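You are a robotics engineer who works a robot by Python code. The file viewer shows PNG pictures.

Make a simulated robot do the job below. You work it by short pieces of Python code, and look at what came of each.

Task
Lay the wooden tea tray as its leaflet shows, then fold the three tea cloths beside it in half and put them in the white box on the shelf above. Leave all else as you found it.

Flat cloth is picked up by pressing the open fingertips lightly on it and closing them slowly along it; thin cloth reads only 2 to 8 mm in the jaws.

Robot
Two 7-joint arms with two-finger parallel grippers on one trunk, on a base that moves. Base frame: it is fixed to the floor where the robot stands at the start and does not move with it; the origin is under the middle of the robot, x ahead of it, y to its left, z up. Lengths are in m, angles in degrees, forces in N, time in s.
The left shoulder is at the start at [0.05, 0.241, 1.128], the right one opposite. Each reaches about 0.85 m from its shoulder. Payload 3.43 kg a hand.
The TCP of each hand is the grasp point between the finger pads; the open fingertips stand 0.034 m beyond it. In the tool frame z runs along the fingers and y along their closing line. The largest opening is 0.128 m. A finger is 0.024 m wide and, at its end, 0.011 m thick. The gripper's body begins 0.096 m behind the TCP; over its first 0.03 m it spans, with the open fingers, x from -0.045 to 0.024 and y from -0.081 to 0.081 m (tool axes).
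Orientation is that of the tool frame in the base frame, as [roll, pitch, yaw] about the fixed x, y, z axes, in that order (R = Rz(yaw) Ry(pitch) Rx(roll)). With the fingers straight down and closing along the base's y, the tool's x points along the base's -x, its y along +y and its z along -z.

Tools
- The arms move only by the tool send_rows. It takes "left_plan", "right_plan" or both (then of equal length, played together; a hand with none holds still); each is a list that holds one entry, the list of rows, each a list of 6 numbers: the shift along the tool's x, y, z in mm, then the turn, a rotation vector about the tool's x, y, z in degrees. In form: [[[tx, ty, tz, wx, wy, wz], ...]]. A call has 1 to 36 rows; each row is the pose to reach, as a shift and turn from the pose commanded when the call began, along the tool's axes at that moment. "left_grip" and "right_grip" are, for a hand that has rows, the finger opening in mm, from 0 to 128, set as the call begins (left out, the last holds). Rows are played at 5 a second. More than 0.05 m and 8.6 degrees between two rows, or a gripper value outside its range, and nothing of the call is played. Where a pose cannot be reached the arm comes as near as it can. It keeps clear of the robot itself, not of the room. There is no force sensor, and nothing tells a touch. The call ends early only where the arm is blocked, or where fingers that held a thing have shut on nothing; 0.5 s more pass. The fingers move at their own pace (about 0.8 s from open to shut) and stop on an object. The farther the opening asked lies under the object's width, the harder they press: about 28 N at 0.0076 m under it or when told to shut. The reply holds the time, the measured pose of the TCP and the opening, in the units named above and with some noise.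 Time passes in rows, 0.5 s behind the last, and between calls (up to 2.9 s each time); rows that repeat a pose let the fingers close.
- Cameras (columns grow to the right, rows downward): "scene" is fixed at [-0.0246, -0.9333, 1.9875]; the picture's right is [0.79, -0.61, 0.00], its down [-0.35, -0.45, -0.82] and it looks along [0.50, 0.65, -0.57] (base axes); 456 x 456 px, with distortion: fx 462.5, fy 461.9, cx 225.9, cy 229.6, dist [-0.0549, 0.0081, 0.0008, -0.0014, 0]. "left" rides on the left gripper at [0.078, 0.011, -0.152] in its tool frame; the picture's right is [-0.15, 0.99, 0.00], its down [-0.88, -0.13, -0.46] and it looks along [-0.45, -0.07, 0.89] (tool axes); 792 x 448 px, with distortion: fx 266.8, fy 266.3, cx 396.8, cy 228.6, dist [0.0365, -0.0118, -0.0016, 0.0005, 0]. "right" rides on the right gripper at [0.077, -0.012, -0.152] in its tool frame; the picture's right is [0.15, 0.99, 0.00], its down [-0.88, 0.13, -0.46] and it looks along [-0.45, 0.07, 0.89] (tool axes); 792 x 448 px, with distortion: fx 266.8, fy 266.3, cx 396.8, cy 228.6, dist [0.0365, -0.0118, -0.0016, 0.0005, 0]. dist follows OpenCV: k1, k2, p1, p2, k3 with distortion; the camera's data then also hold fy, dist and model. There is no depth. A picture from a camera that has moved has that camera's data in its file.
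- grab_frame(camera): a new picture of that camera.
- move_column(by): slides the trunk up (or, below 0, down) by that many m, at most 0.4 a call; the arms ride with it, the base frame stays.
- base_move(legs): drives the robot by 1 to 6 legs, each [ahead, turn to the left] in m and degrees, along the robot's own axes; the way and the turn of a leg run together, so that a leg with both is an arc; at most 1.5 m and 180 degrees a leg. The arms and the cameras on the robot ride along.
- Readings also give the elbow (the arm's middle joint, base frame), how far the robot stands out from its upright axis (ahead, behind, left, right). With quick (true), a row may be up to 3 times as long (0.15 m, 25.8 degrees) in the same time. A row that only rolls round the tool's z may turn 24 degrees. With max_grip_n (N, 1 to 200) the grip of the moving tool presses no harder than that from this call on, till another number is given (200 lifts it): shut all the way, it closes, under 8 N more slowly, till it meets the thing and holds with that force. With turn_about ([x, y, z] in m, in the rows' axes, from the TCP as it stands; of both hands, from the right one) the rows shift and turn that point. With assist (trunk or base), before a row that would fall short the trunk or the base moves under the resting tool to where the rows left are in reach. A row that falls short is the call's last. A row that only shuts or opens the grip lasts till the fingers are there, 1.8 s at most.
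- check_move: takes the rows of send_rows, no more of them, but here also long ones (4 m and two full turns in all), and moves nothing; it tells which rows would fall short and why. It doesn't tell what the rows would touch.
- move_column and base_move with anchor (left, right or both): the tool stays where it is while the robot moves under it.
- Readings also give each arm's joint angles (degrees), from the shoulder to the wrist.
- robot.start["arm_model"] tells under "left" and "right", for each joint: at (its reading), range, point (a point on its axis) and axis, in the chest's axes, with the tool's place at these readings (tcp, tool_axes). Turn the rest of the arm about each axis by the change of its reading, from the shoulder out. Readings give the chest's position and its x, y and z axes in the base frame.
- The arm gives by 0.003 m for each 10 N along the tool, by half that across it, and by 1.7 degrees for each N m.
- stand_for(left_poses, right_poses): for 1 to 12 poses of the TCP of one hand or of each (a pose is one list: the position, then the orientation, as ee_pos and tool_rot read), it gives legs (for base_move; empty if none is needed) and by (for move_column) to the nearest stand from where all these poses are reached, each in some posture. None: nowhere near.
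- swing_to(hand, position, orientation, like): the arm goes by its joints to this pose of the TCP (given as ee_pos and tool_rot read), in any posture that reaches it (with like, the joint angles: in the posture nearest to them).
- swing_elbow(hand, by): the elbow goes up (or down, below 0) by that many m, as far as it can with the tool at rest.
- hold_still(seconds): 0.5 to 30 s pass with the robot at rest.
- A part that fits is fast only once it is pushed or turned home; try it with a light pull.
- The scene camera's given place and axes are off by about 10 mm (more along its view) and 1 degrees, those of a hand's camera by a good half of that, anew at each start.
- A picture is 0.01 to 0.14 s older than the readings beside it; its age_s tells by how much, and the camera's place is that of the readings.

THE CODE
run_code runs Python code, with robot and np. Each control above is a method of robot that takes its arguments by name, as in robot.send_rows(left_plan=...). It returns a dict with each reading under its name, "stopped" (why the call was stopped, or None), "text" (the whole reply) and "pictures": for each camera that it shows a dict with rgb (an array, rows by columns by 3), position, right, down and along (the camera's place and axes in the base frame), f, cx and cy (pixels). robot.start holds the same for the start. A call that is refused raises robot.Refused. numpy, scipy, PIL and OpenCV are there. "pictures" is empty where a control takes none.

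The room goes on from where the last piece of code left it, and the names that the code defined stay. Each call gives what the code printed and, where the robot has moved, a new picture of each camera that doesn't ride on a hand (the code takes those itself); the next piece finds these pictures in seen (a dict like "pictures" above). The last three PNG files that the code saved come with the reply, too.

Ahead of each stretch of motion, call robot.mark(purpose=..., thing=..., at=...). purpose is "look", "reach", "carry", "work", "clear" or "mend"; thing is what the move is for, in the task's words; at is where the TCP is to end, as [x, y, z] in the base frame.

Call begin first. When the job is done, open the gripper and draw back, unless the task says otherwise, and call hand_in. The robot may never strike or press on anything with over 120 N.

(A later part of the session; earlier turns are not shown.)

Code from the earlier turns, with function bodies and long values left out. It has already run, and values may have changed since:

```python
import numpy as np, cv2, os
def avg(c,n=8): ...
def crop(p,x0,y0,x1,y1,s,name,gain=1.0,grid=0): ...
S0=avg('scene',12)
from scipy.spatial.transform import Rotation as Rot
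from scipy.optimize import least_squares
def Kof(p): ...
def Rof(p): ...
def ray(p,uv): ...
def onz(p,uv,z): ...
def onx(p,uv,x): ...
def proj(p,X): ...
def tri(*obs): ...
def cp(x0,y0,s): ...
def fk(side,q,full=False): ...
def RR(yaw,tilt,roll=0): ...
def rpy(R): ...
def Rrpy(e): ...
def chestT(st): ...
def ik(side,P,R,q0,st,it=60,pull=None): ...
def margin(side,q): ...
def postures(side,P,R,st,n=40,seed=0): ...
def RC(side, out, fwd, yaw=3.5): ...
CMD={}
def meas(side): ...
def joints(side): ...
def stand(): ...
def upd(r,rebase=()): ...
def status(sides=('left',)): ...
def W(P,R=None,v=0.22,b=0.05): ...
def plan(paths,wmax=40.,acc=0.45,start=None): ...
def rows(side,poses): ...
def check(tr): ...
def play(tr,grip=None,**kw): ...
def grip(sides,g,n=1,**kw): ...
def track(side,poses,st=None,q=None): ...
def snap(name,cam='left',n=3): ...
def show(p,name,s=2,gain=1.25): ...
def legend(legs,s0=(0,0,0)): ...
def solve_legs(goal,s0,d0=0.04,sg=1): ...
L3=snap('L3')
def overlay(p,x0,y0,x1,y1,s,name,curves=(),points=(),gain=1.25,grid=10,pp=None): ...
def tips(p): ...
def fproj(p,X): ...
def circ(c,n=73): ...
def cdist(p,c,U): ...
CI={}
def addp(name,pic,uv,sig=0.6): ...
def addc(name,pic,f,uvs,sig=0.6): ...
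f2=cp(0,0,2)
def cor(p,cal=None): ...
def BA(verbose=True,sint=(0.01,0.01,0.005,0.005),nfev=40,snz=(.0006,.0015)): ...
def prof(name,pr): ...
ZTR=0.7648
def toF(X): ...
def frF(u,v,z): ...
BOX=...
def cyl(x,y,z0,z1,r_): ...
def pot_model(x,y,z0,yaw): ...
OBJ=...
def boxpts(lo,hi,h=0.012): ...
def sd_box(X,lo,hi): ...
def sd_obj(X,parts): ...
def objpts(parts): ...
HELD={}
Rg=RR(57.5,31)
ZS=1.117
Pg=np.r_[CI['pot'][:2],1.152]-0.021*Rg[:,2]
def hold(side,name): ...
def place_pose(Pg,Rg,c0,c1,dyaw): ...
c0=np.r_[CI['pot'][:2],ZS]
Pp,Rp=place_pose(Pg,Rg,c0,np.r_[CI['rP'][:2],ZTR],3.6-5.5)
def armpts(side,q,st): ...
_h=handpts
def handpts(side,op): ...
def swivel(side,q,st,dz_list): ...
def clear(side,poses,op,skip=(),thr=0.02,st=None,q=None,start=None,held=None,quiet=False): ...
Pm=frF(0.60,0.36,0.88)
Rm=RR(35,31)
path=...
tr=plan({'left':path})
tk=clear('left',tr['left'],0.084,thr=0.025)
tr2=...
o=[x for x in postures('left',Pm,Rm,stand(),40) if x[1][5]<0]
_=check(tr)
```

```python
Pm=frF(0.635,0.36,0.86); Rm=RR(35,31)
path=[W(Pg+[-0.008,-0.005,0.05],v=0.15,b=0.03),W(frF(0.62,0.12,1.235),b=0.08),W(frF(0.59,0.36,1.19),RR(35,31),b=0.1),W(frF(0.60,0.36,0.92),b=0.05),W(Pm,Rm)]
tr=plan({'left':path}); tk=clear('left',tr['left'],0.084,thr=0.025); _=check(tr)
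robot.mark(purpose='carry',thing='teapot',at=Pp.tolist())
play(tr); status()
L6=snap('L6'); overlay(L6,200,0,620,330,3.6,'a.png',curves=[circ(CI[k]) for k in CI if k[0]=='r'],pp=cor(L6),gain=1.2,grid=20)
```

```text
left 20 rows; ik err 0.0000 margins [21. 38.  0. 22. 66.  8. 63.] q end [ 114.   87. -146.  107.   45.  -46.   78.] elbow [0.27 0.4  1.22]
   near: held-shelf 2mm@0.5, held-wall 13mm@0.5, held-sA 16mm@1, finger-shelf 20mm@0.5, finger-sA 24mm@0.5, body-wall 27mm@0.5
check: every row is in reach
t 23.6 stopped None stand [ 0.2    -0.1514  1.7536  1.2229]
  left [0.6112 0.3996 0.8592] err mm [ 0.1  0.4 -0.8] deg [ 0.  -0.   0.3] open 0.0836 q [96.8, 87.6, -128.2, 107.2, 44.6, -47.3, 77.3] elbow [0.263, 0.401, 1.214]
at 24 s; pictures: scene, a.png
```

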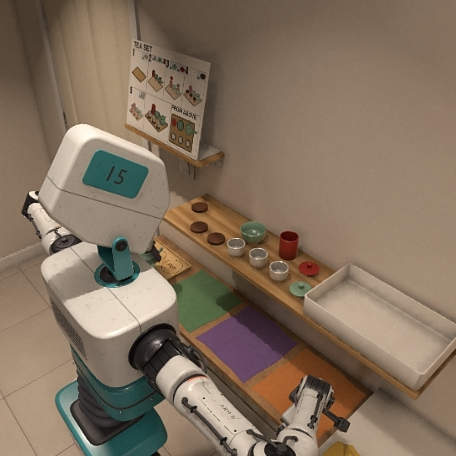

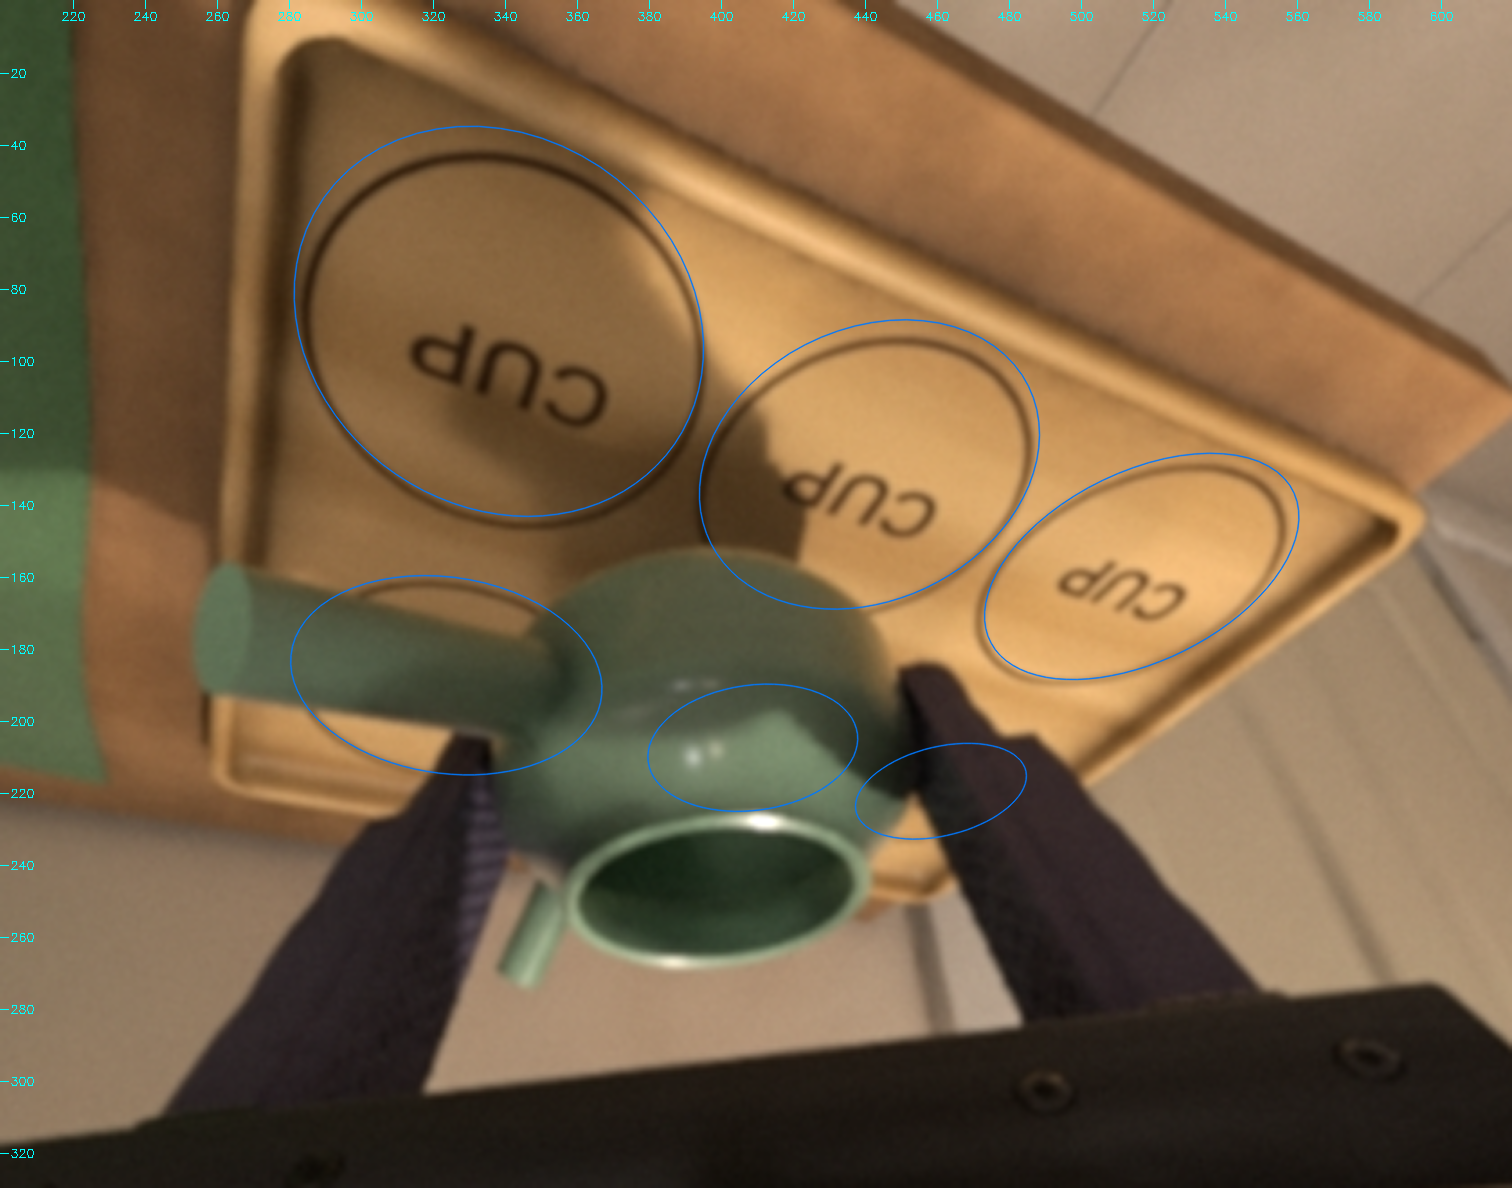

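```python
fi=cp(200,0,3.6)
addc('rR','L6',fi,[(480,156),(620,212),(698,365),(630,495),(520,525),(370,455),(308,315),(360,200)],0.6)
addc('rM','L6',fi,[(895,340),(1028,440),(960,568),(702,495),(770,385),(1005,380)],0.6)
addc('rL','L6',fi,[(1205,466),(1283,525),(1200,640),(1060,684),(980,620),(1060,515)],0.6)
addc('rP','L6',fi,[(360,600),(430,584),(500,596),(540,617)],0.6)
BA()
for k in CI:
    if k[0]=='r': print(k,toF(CI[k][:3]))
```

```text
rms 0.5732158459704704 chi2 182.68848177583294
  big ('rL', 'L0') [-0.1 -0.   0.5  0.3  2.2  1.6]
left [ 0.1  3.3 -6.9] [0.21 0.4  0.02] [-0.0026 -0.0025 -0.0011  0.001 ]
right [ 3.2 -3.9  4. ] [ 0.   -0.28  0.08] [0.0051 0.0024 0.0026 0.0042]
scene [-6.9  3.1  2.2] [-0.08  0.21  0.07] [ 0.0015 -0.0052 -0.0001  0.0004]
g_fr [0.5588 0.0312 0.7592]
p_fl [0.5642 0.0012 0.759 ]
p_fr [ 0.5741 -0.2478  0.7592]
o_fl [ 0.5814 -0.2763  0.7592]
o_fr [ 0.591  -0.5266  0.7593]
g_br [0.8086 0.0395 0.7591]
p_bl [0.8149 0.0099 0.7593]
p_br [ 0.8266 -0.2383  0.759 ]
o_bl [ 0.8344 -0.2669  0.7593]
o_br [ 0.844  -0.5179  0.7595]
g_fl [0.5478 0.2767 0.7592]
g_bl [0.7989 0.2877 0.7592]
board_fl [0.5099 0.5839 0.7576]
shelf_fl [0.6151 0.2604 1.1157]
shelf_bl [0.8259 0.2759 1.1156]
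handle [0.7663 0.0144 1.1724]
spout [0.8199 0.1124 1.176 ]
shelf_fr [ 0.6763 -0.7095  1.1154]
box_fr [ 0.681  -0.6998  1.1764]
rT [0.6979 0.5537 0.7623 0.0312]
rB [0.7021 0.4756 0.7624 0.0355]
rP [0.7086 0.3755 0.7624 0.0438]
rL [0.5917 0.5347 0.7624 0.0408]
rM [0.5971 0.446  0.7623 0.0406]
rR [0.6024 0.3575 0.7624 0.0401]
cup1 [ 0.6791 -0.0734  1.1593  0.0254]
cup2 [ 0.6974 -0.1514  1.1594  0.0256]
cup3 [ 0.7036 -0.233   1.1593  0.0253]
bowl [ 0.7665 -0.0496  1.1607  0.0388]
caddy [ 0.798  -0.1743  1.1887  0.0266]
pot [0.7578 0.1065 1.1824 0.0274]
sA [0.6691 0.1035 1.128  0.0286]
sB [0.674  0.0189 1.1281 0.0288]
sC [0.7417 0.2024 1.1281 0.0286]
rT [0.7313 0.5088 0.7623]
rB [0.7306 0.4306 0.7624]
rP [0.7308 0.3302 0.7624]
rL [0.6241 0.4965 0.7624]
rM [0.6239 0.4076 0.7623]
rR [0.6237 0.319  0.7624]
at 24 s; pictures: none, as the robot has not moved
```

```python
ZS=1.118; ZTR=0.7625; ZT=0.758
BOX['board'][1][2]=ZT
tc=toF(CI['rM'][:3]); print(tc)
L6c=cor(L6); print('tray rim',[toF(onz(L6c,fi(*u),0.773)) for u in [(240,200),(215,790),(1430,515),(935,905),(900,245)]])
c0=np.r_[CI['pot'][:2],ZS]; Pp,Rp=place_pose(Pg,Rg,c0,np.r_[CI['rP'][:2],ZTR],3.6-5.5)
tr2=plan({'left':[W(Pp+[-0.012,0.008,0.022],RR(44,31),v=0.15,b=0.02),W(Pp+[0,0,0.009],Rp,v=0.08,b=0.005),W(Pp,Rp,v=0.035)]})
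tk=clear('left',tr2['left'],0.084,thr=0.025); _=check(tr2)
OBJ['pot']=pot_model(*CI['rP'][:2],ZTR,3.6)
def about(P,R,d,R2): return P+R@d-R2@d
tip=np.array([0,0,0.03])
R1=RR(52,37); P1=about(Pp,Rp,tip,R1)+[-0.006,-0.008,0.035]
R2=RR(30,42); P2=about(Pp,Rp,tip,R2)+[-0.04,-0.0,0.075]
tr3=plan({'left':[W(P1,R1,v=0.12,b=0.02),W(P2,R2,b=0.03),W(frF(0.60,0.33,1.0),RR(20,35))]},start={'left':(Pp,Rp)})
_=clear('left',tr3['left'],0.10,start=(Pp,Rp),q=tk[-1][0],held=[],thr=0.025)
potm=OBJ.pop('pot')
```

```text
[0.6239 0.4076 0.7623]
tray rim [array([0.6051, 0.2678, 0.773 ]), array([0.7898, 0.2689, 0.773 ]), array([0.5716, 0.5423, 0.773 ]), array([0.7905, 0.549 , 0.773 ]), array([0.5674, 0.3771, 0.773 ])]
left 7 rows; ik err 0.0001 margins [ 73.  60.  19.  37. 111.  61.  67.] q end [  87.   58. -125.   85.   52.  -54.  105.] elbow [0.41 0.35 1.2 ]
   near: held-trayB 3mm@6, held-board 3mm@7, finger-trayB 6mm@7, held-trayR 15mm@6, fore-shelf 19mm@5.5, finger-trayR 21mm@7, finger-board 21mm@7, wrist6-shelf 28mm@4.5
check: every row is in reach
left 9 rows; ik err 0.0001 margins [ 61.  38.  17.  18. 103.  51.  63.] q end [ 109.  109. -111.  126.   61.  -64.   42.] elbow [0.16 0.39 1.19]
   near: finger-pot 6mm@1.5, finger-trayB 7mm@0.5, finger-trayR 17mm@0.5, wrist6-shelf 18mm@2.5, fore-shelf 19mm@1.5, body-shelf 28mm@7
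at 24 s; pictures: scene
```

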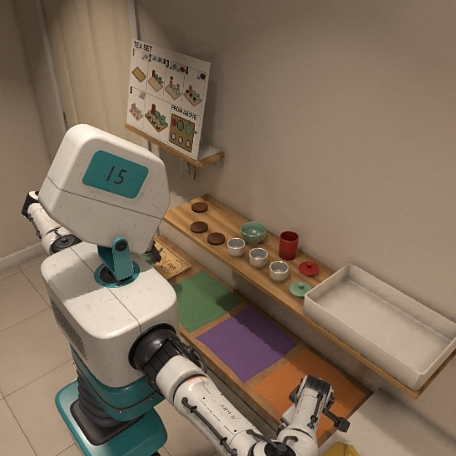

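```python
BOX.update({'trayF':([.566,.267,ZT],[.573,.548,.775]),'trayB':([.784,.267,ZT],[.791,.548,.775]),'trayR':([.566,.267,ZT],[.791,.274,.775]),'trayL':([.566,.541,ZT],[.791,.548,.775])})
play(tr2); status()
L7=snap('L7'); S7=snap('S7','scene',4)
overlay(L7,200,60,620,330,3.6,'a.png',curves=[circ(CI[k]) for k in CI if k[0]=='r']+[circ([*CI['rP'][:2],ZTR+CI['pot'][2]-ZS,.0274])],pp=cor(L7),gain=1.2,grid=20)
crop(S7,120,180,240,300,8,'b.png',1.2,10)
```

```text
t 25.5 stopped None stand [ 0.1999 -0.1514  1.7479  1.2229]
  left [0.7023 0.3679 0.8145] err mm [-0.3  0.7 -0. ] deg [-0.3  0.   0.2] open 0.0836 q [82.9, 59.4, -119.3, 85.1, 51.3, -55.5, 103.2] elbow [0.405, 0.354, 1.192]
at 25 s; pictures: scene, a.png, b.png
```

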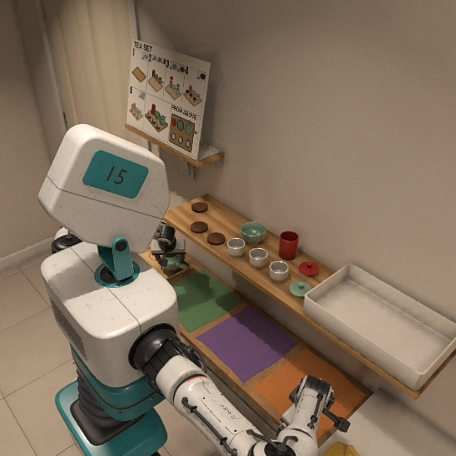

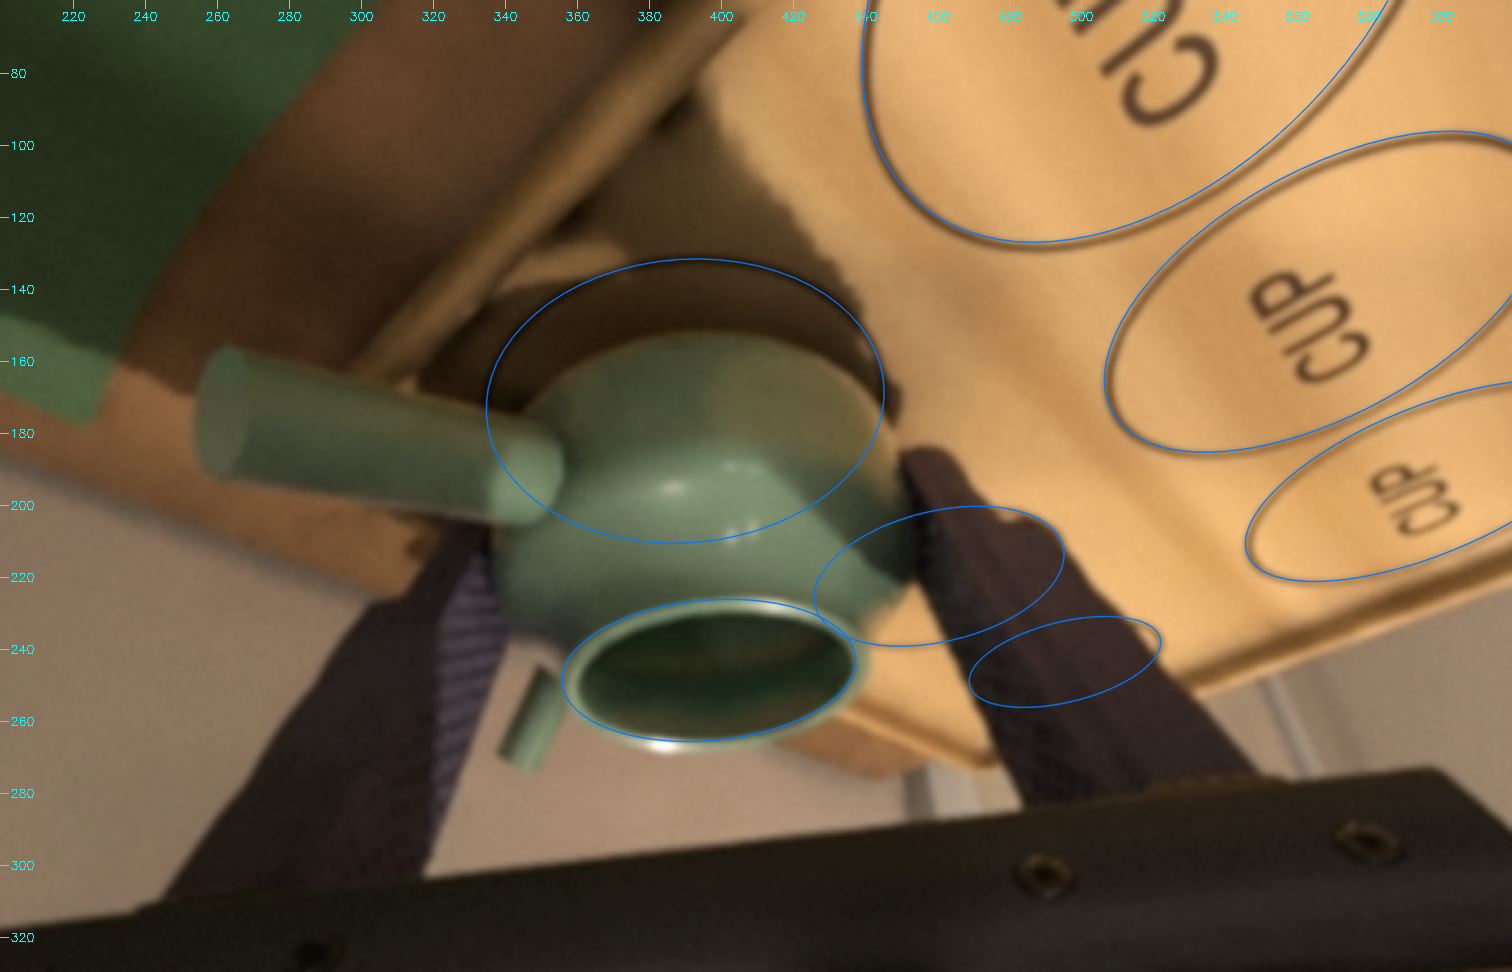

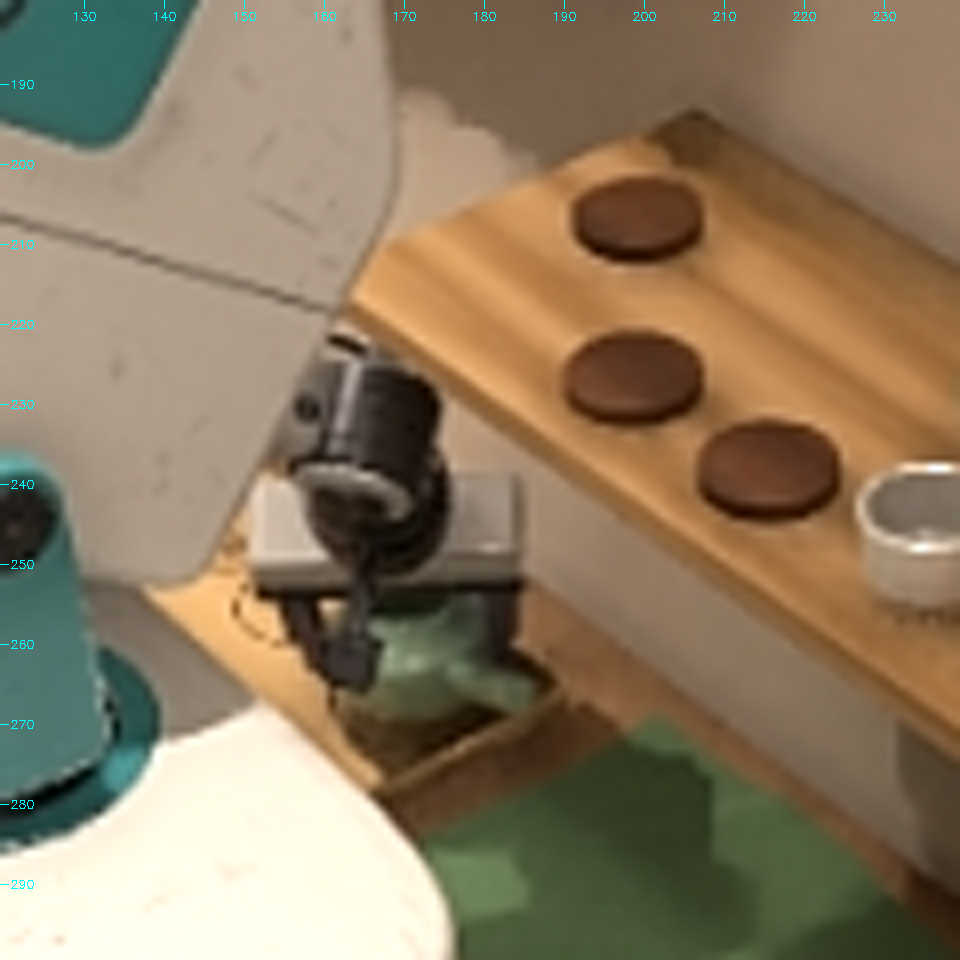

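```python
robot.mark(purpose='clear',thing='teapot',at=Pp.tolist())
grip(['left'],99); status(); HELD.pop('left'); OBJ['pot']=potm
L8=snap('L8'); overlay(L8,250,100,560,310,4,'a.png',curves=[circ([*CI['rP'][:2],ZTR+CI['pot'][2]-ZS,.0274])],pp=cor(L8),gain=1.3,grid=20)
OBJ['bowl']=[cyl(*CI['bowl'][:2],ZS+.015,1.161,.0405),cyl(*CI['bowl'][:2],ZS,1.14,.025)]
Rg=RR(-5,31); Pg=np.r_[CI['bowl'][:2],1.157]-0.016*Rg[:,2]
path=[W(P1,R1,v=0.12,b=0.02),W(P2,R2,b=0.03),W(frF(0.61,0.36,1.0),RR(25,35),b=0.08),W(frF(0.60,0.31,1.23),RR(15,35),b=0.1),W(Pg-0.10*Rg[:,2],Rg,b=0.05),W(Pg,Rg,v=0.13)]
tr=plan({'left':path}); tk=clear('left',tr['left'],0.099,thr=0.02); _=check(tr)
```

```text
t 26.2 stopped None stand [ 0.1998 -0.1515  1.7479  1.223 ]
  left [0.7024 0.3672 0.8144] err mm [-0.2  0.  -0.1] deg [-0.3 -0.   0.2] open 0.0988 q [82.8, 59.3, -119.2, 85.1, 51.2, -55.6, 103.4] elbow [0.405, 0.354, 1.192]
left 26 rows; ik err 0.0002 margins [50. 41. 24. 21. 73. 15. 65.] q end [109.  28. -87.  95.  81. -85.  61.] elbow [0.51 0.23 1.32]
   near: finger-pot 6mm@1.5, finger-bowl 9mm@25, finger-trayB 12mm@0.5, finger-shelf 16mm@26, wrist6-shelf 17mm@2.5, finger-trayR 18mm@0.5, fore-shelf 21mm@2, body-shelf 34mm@6
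check: every row is in reach
at 26 s; pictures: scene, a.png
```

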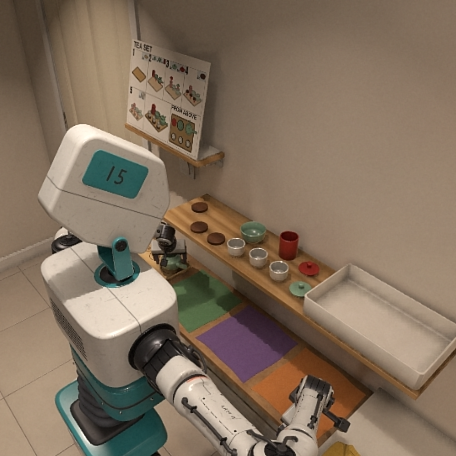

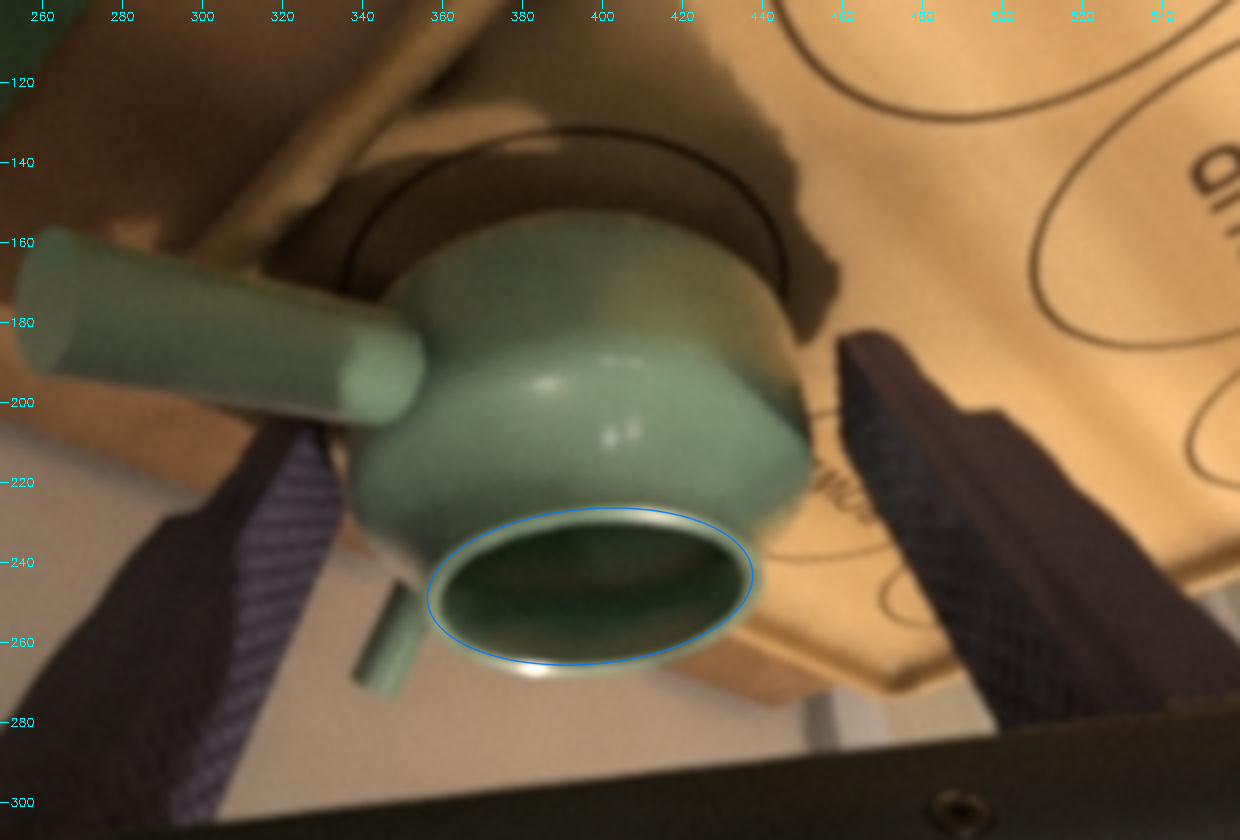

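```python
robot.mark(purpose='reach',thing='bowl',at=Pg.tolist())
play(tr); status()
L9=snap('L9'); overlay(L9,0,0,792,330,2,'a.png',curves=[circ(CI[k]) for k in('bowl','cup1','cup2','cup3','caddy','sA','sB','sC')],pp=cor(L9),gain=1.3,grid=20,points=tips(L9))
crop(snap('S9','scene',4),120,230,220,300,10,'b.png',1.2,10)
```

```text
t 31.8 stopped None stand [ 0.1996 -0.1515  1.7479  1.2228]
  left [ 0.7583 -0.0484  1.1702] err mm [-0.   0.5 -0.5] deg [ 0.2 -0.1  0.1] open 0.0988 q [108.8, 27.8, -87.2, 95.0, 80.4, -85.1, 61.2] elbow [0.507, 0.226, 1.315]
at 32 s; pictures: scene, a.png, b.png
```

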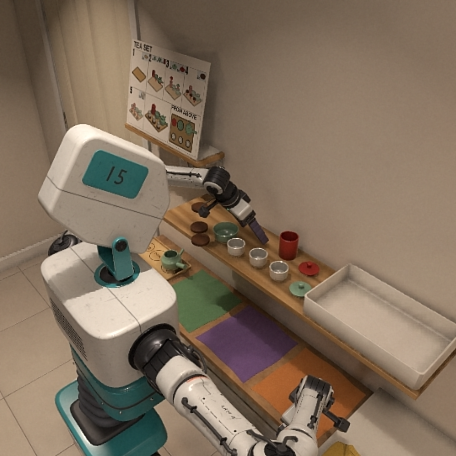

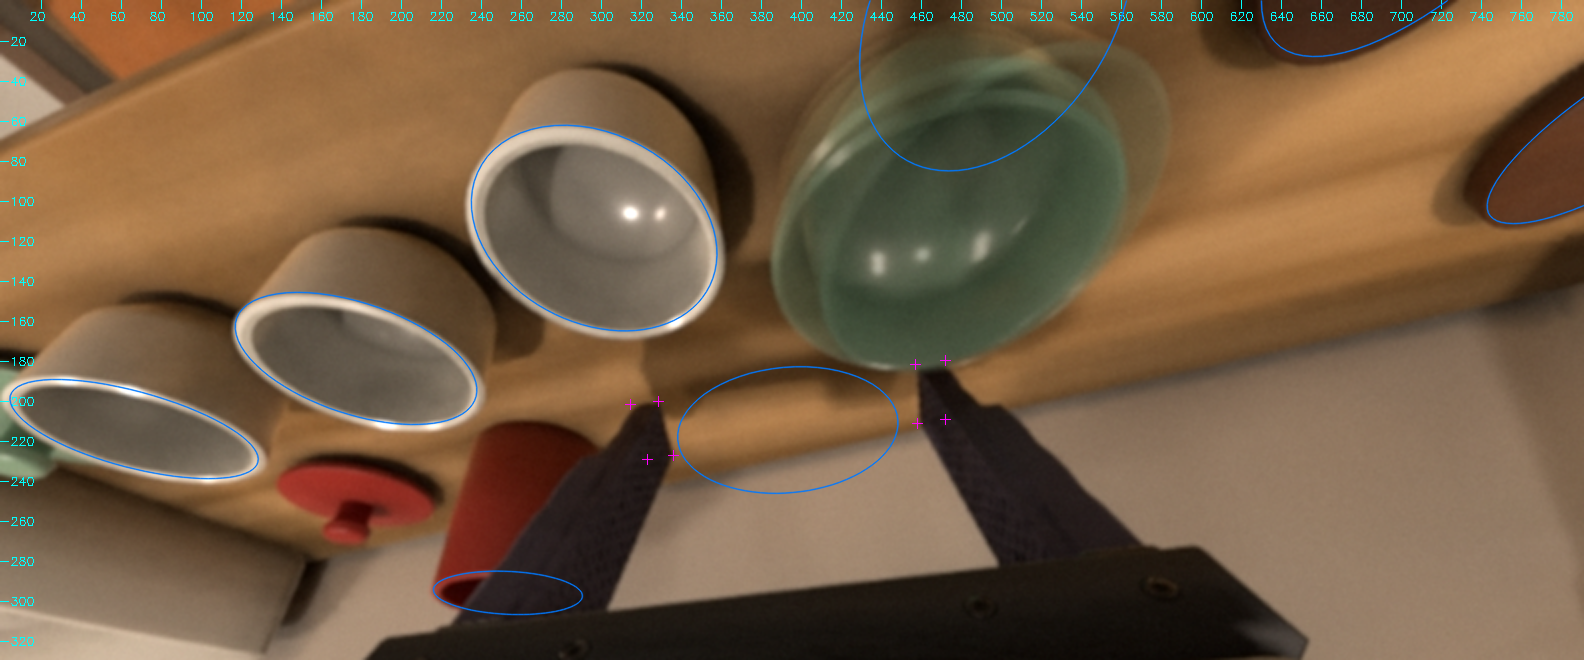

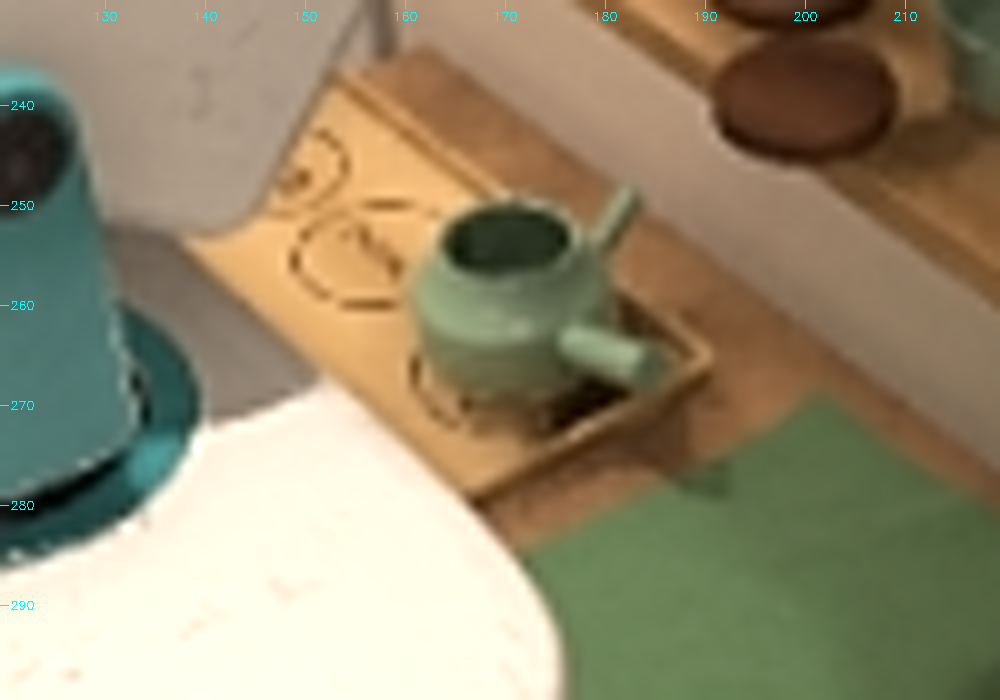

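```python
for i in range(3):
    p=robot.grab_frame(camera='left')['pictures']['left']; 
    if i: print(np.abs(p['rgb'].astype(float)-prev)[20:200,380:600].mean())
    prev=p['rgb'].astype(float)
L9=snap('L9'); S9=snap('S9','scene',8)
overlay(L9,0,0,792,330,2,'a.png',curves=[circ(CI[k]) for k in('bowl','cup1','cup2','cup3','caddy','sA','sB','sC')],pp=cor(L9),gain=1.3,grid=20)
overlay(S9,160,180,320,300,9,'b.png',curves=[circ(CI[k]) for k in('bowl','cup1','cup2','cup3','caddy','sA','sB','sC')],pp=cor(S9),gain=1.3)
for P,R in tr['left'][-10:]: print(toF(P),toF(P+R@[0,0,.034]))
```

```text
1.42746632996633
3.084604377104377
[0.6498 0.1168 1.2428] [0.6684 0.1175 1.2143]
[0.6606 0.075  1.2456] [0.6789 0.075  1.2169]
[0.6714 0.0332 1.2484] [0.6895 0.0325 1.2196]
[ 0.6822 -0.0087  1.2511] [ 0.7001 -0.01    1.2222]
[ 0.6932 -0.0501  1.2534] [ 0.7107 -0.0521  1.2244]
[ 0.7085 -0.0806  1.2423] [ 0.7259 -0.0831  1.2131]
[ 0.7242 -0.0916  1.2204] [ 0.7415 -0.0942  1.1912]
[ 0.7373 -0.0939  1.1985] [ 0.7546 -0.0965  1.1693]
[ 0.7493 -0.0957  1.1782] [ 0.7666 -0.0983  1.1491]
[ 0.7538 -0.0964  1.1707] [ 0.7711 -0.099   1.1416]
at 32 s; pictures: a.png, b.png
```

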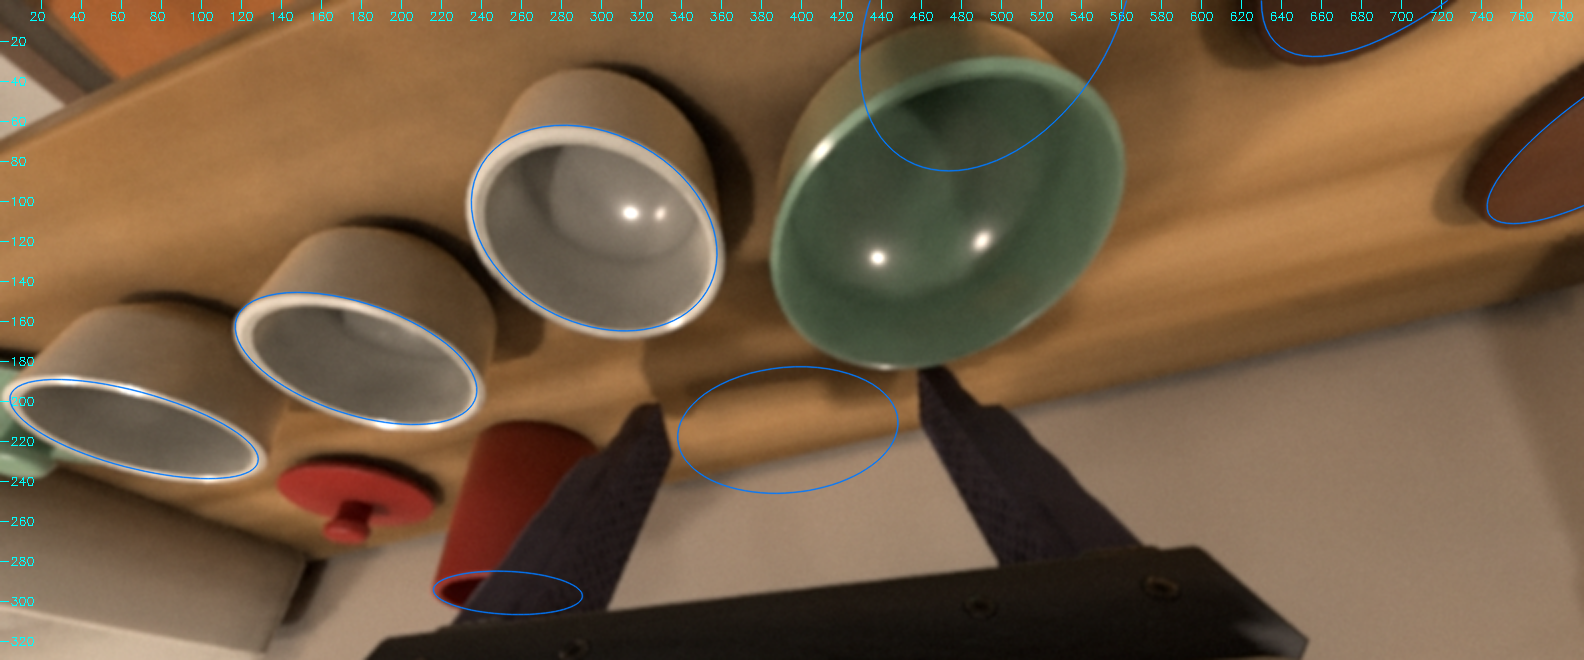

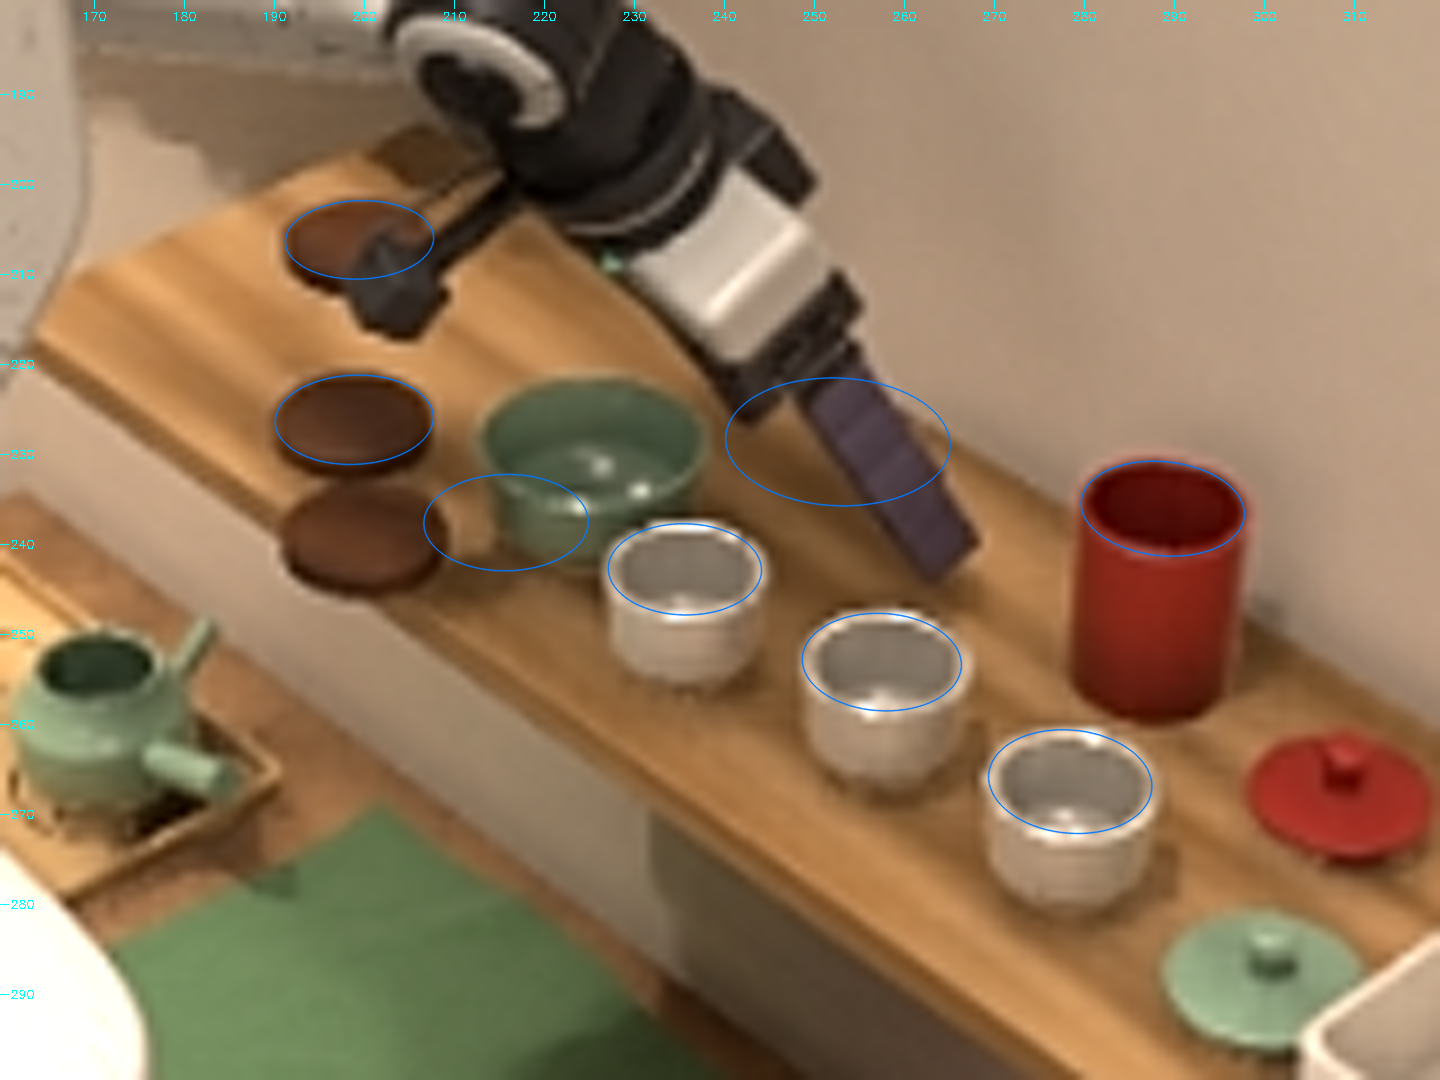

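```python
def fitc(obs,c0,fix=(2,3)):
    c0=np.array(c0,float); fr=[i for i in range(4) if i not in fix]
    def f(v):
        c=c0.copy();c[fr]=v; return np.concatenate([cdist(cor(p),c,np.array(U)) for p,U in obs])
    so=least_squares(f,c0[fr],x_scale=.001); c=c0.copy();c[fr]=so.x; return c,np.round(so.fun,1)
U=[f2(*u) for u in [(778,265),(822,150),(900,85),(1000,64),(1085,95),(1120,170),(1070,280),(990,342),(890,367),(805,330)]]
fs=cp(160,180,9)
print(fitc([(L9,U)],[.70,0.0,1.1607,.0388]), fitc([(L9,U)],[.70,0.0,1.1607,.0388],fix=(3,)), onz(cor(S9),fs(592,443),1.1607))
sB2=onz(cor(S9),fs(365,530),1.128); print('sB',sB2,toF(sB2))
# add this view to the fit
addc('cup1','L9',f2,[(476,205),(570,135),(660,170),(720,265),(640,333),(530,295)],0.8)
addc('cup2','L9',f2,[(243,330),(310,300),(400,325),(479,398),(420,427),(310,398)],0.8)
addc('cup3','L9',f2,[(13,402),(70,385),(170,407),(260,462),(210,481),(90,452)],0.8)
addc('sA','L9',f2,[(1275,40),(1315,56),(1385,40),(1440,8)],0.8)
addc('sC','L9',f2,[(1487,205),(1515,223),(1570,210)],1.2)
overlay(L9,120,190,320,330,7,'a.png',curves=[circ(CI[k]) for k in('caddy',)],pp=cor(L9),gain=1.4,grid=20)
crop(L3,10,60,220,210,7,'b.png',1.4,20)
crop(S0,280,250,325,305,20,'c.png',1.3,10)
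```

```text
(array([0.7008, 0.0015, 1.1607, 0.0388]), array([-0.9, -0.2,  1.5, -0.4, -1.1,  0.6, -0.7, -0.2,  0.9, -0.8])) (array([0.701 , 0.0016, 1.1604, 0.0388]), array([-0.7, -0.1,  1.6, -0.4, -1. ,  0.9, -0.4,  0.1,  1.1, -0.5])) [0.6985 0.0012 1.1607]
sB [0.6324 0.0451 1.128 ] [0.634  0.0053 1.128 ]
at 32 s; pictures: a.png, b.png, c.png
```

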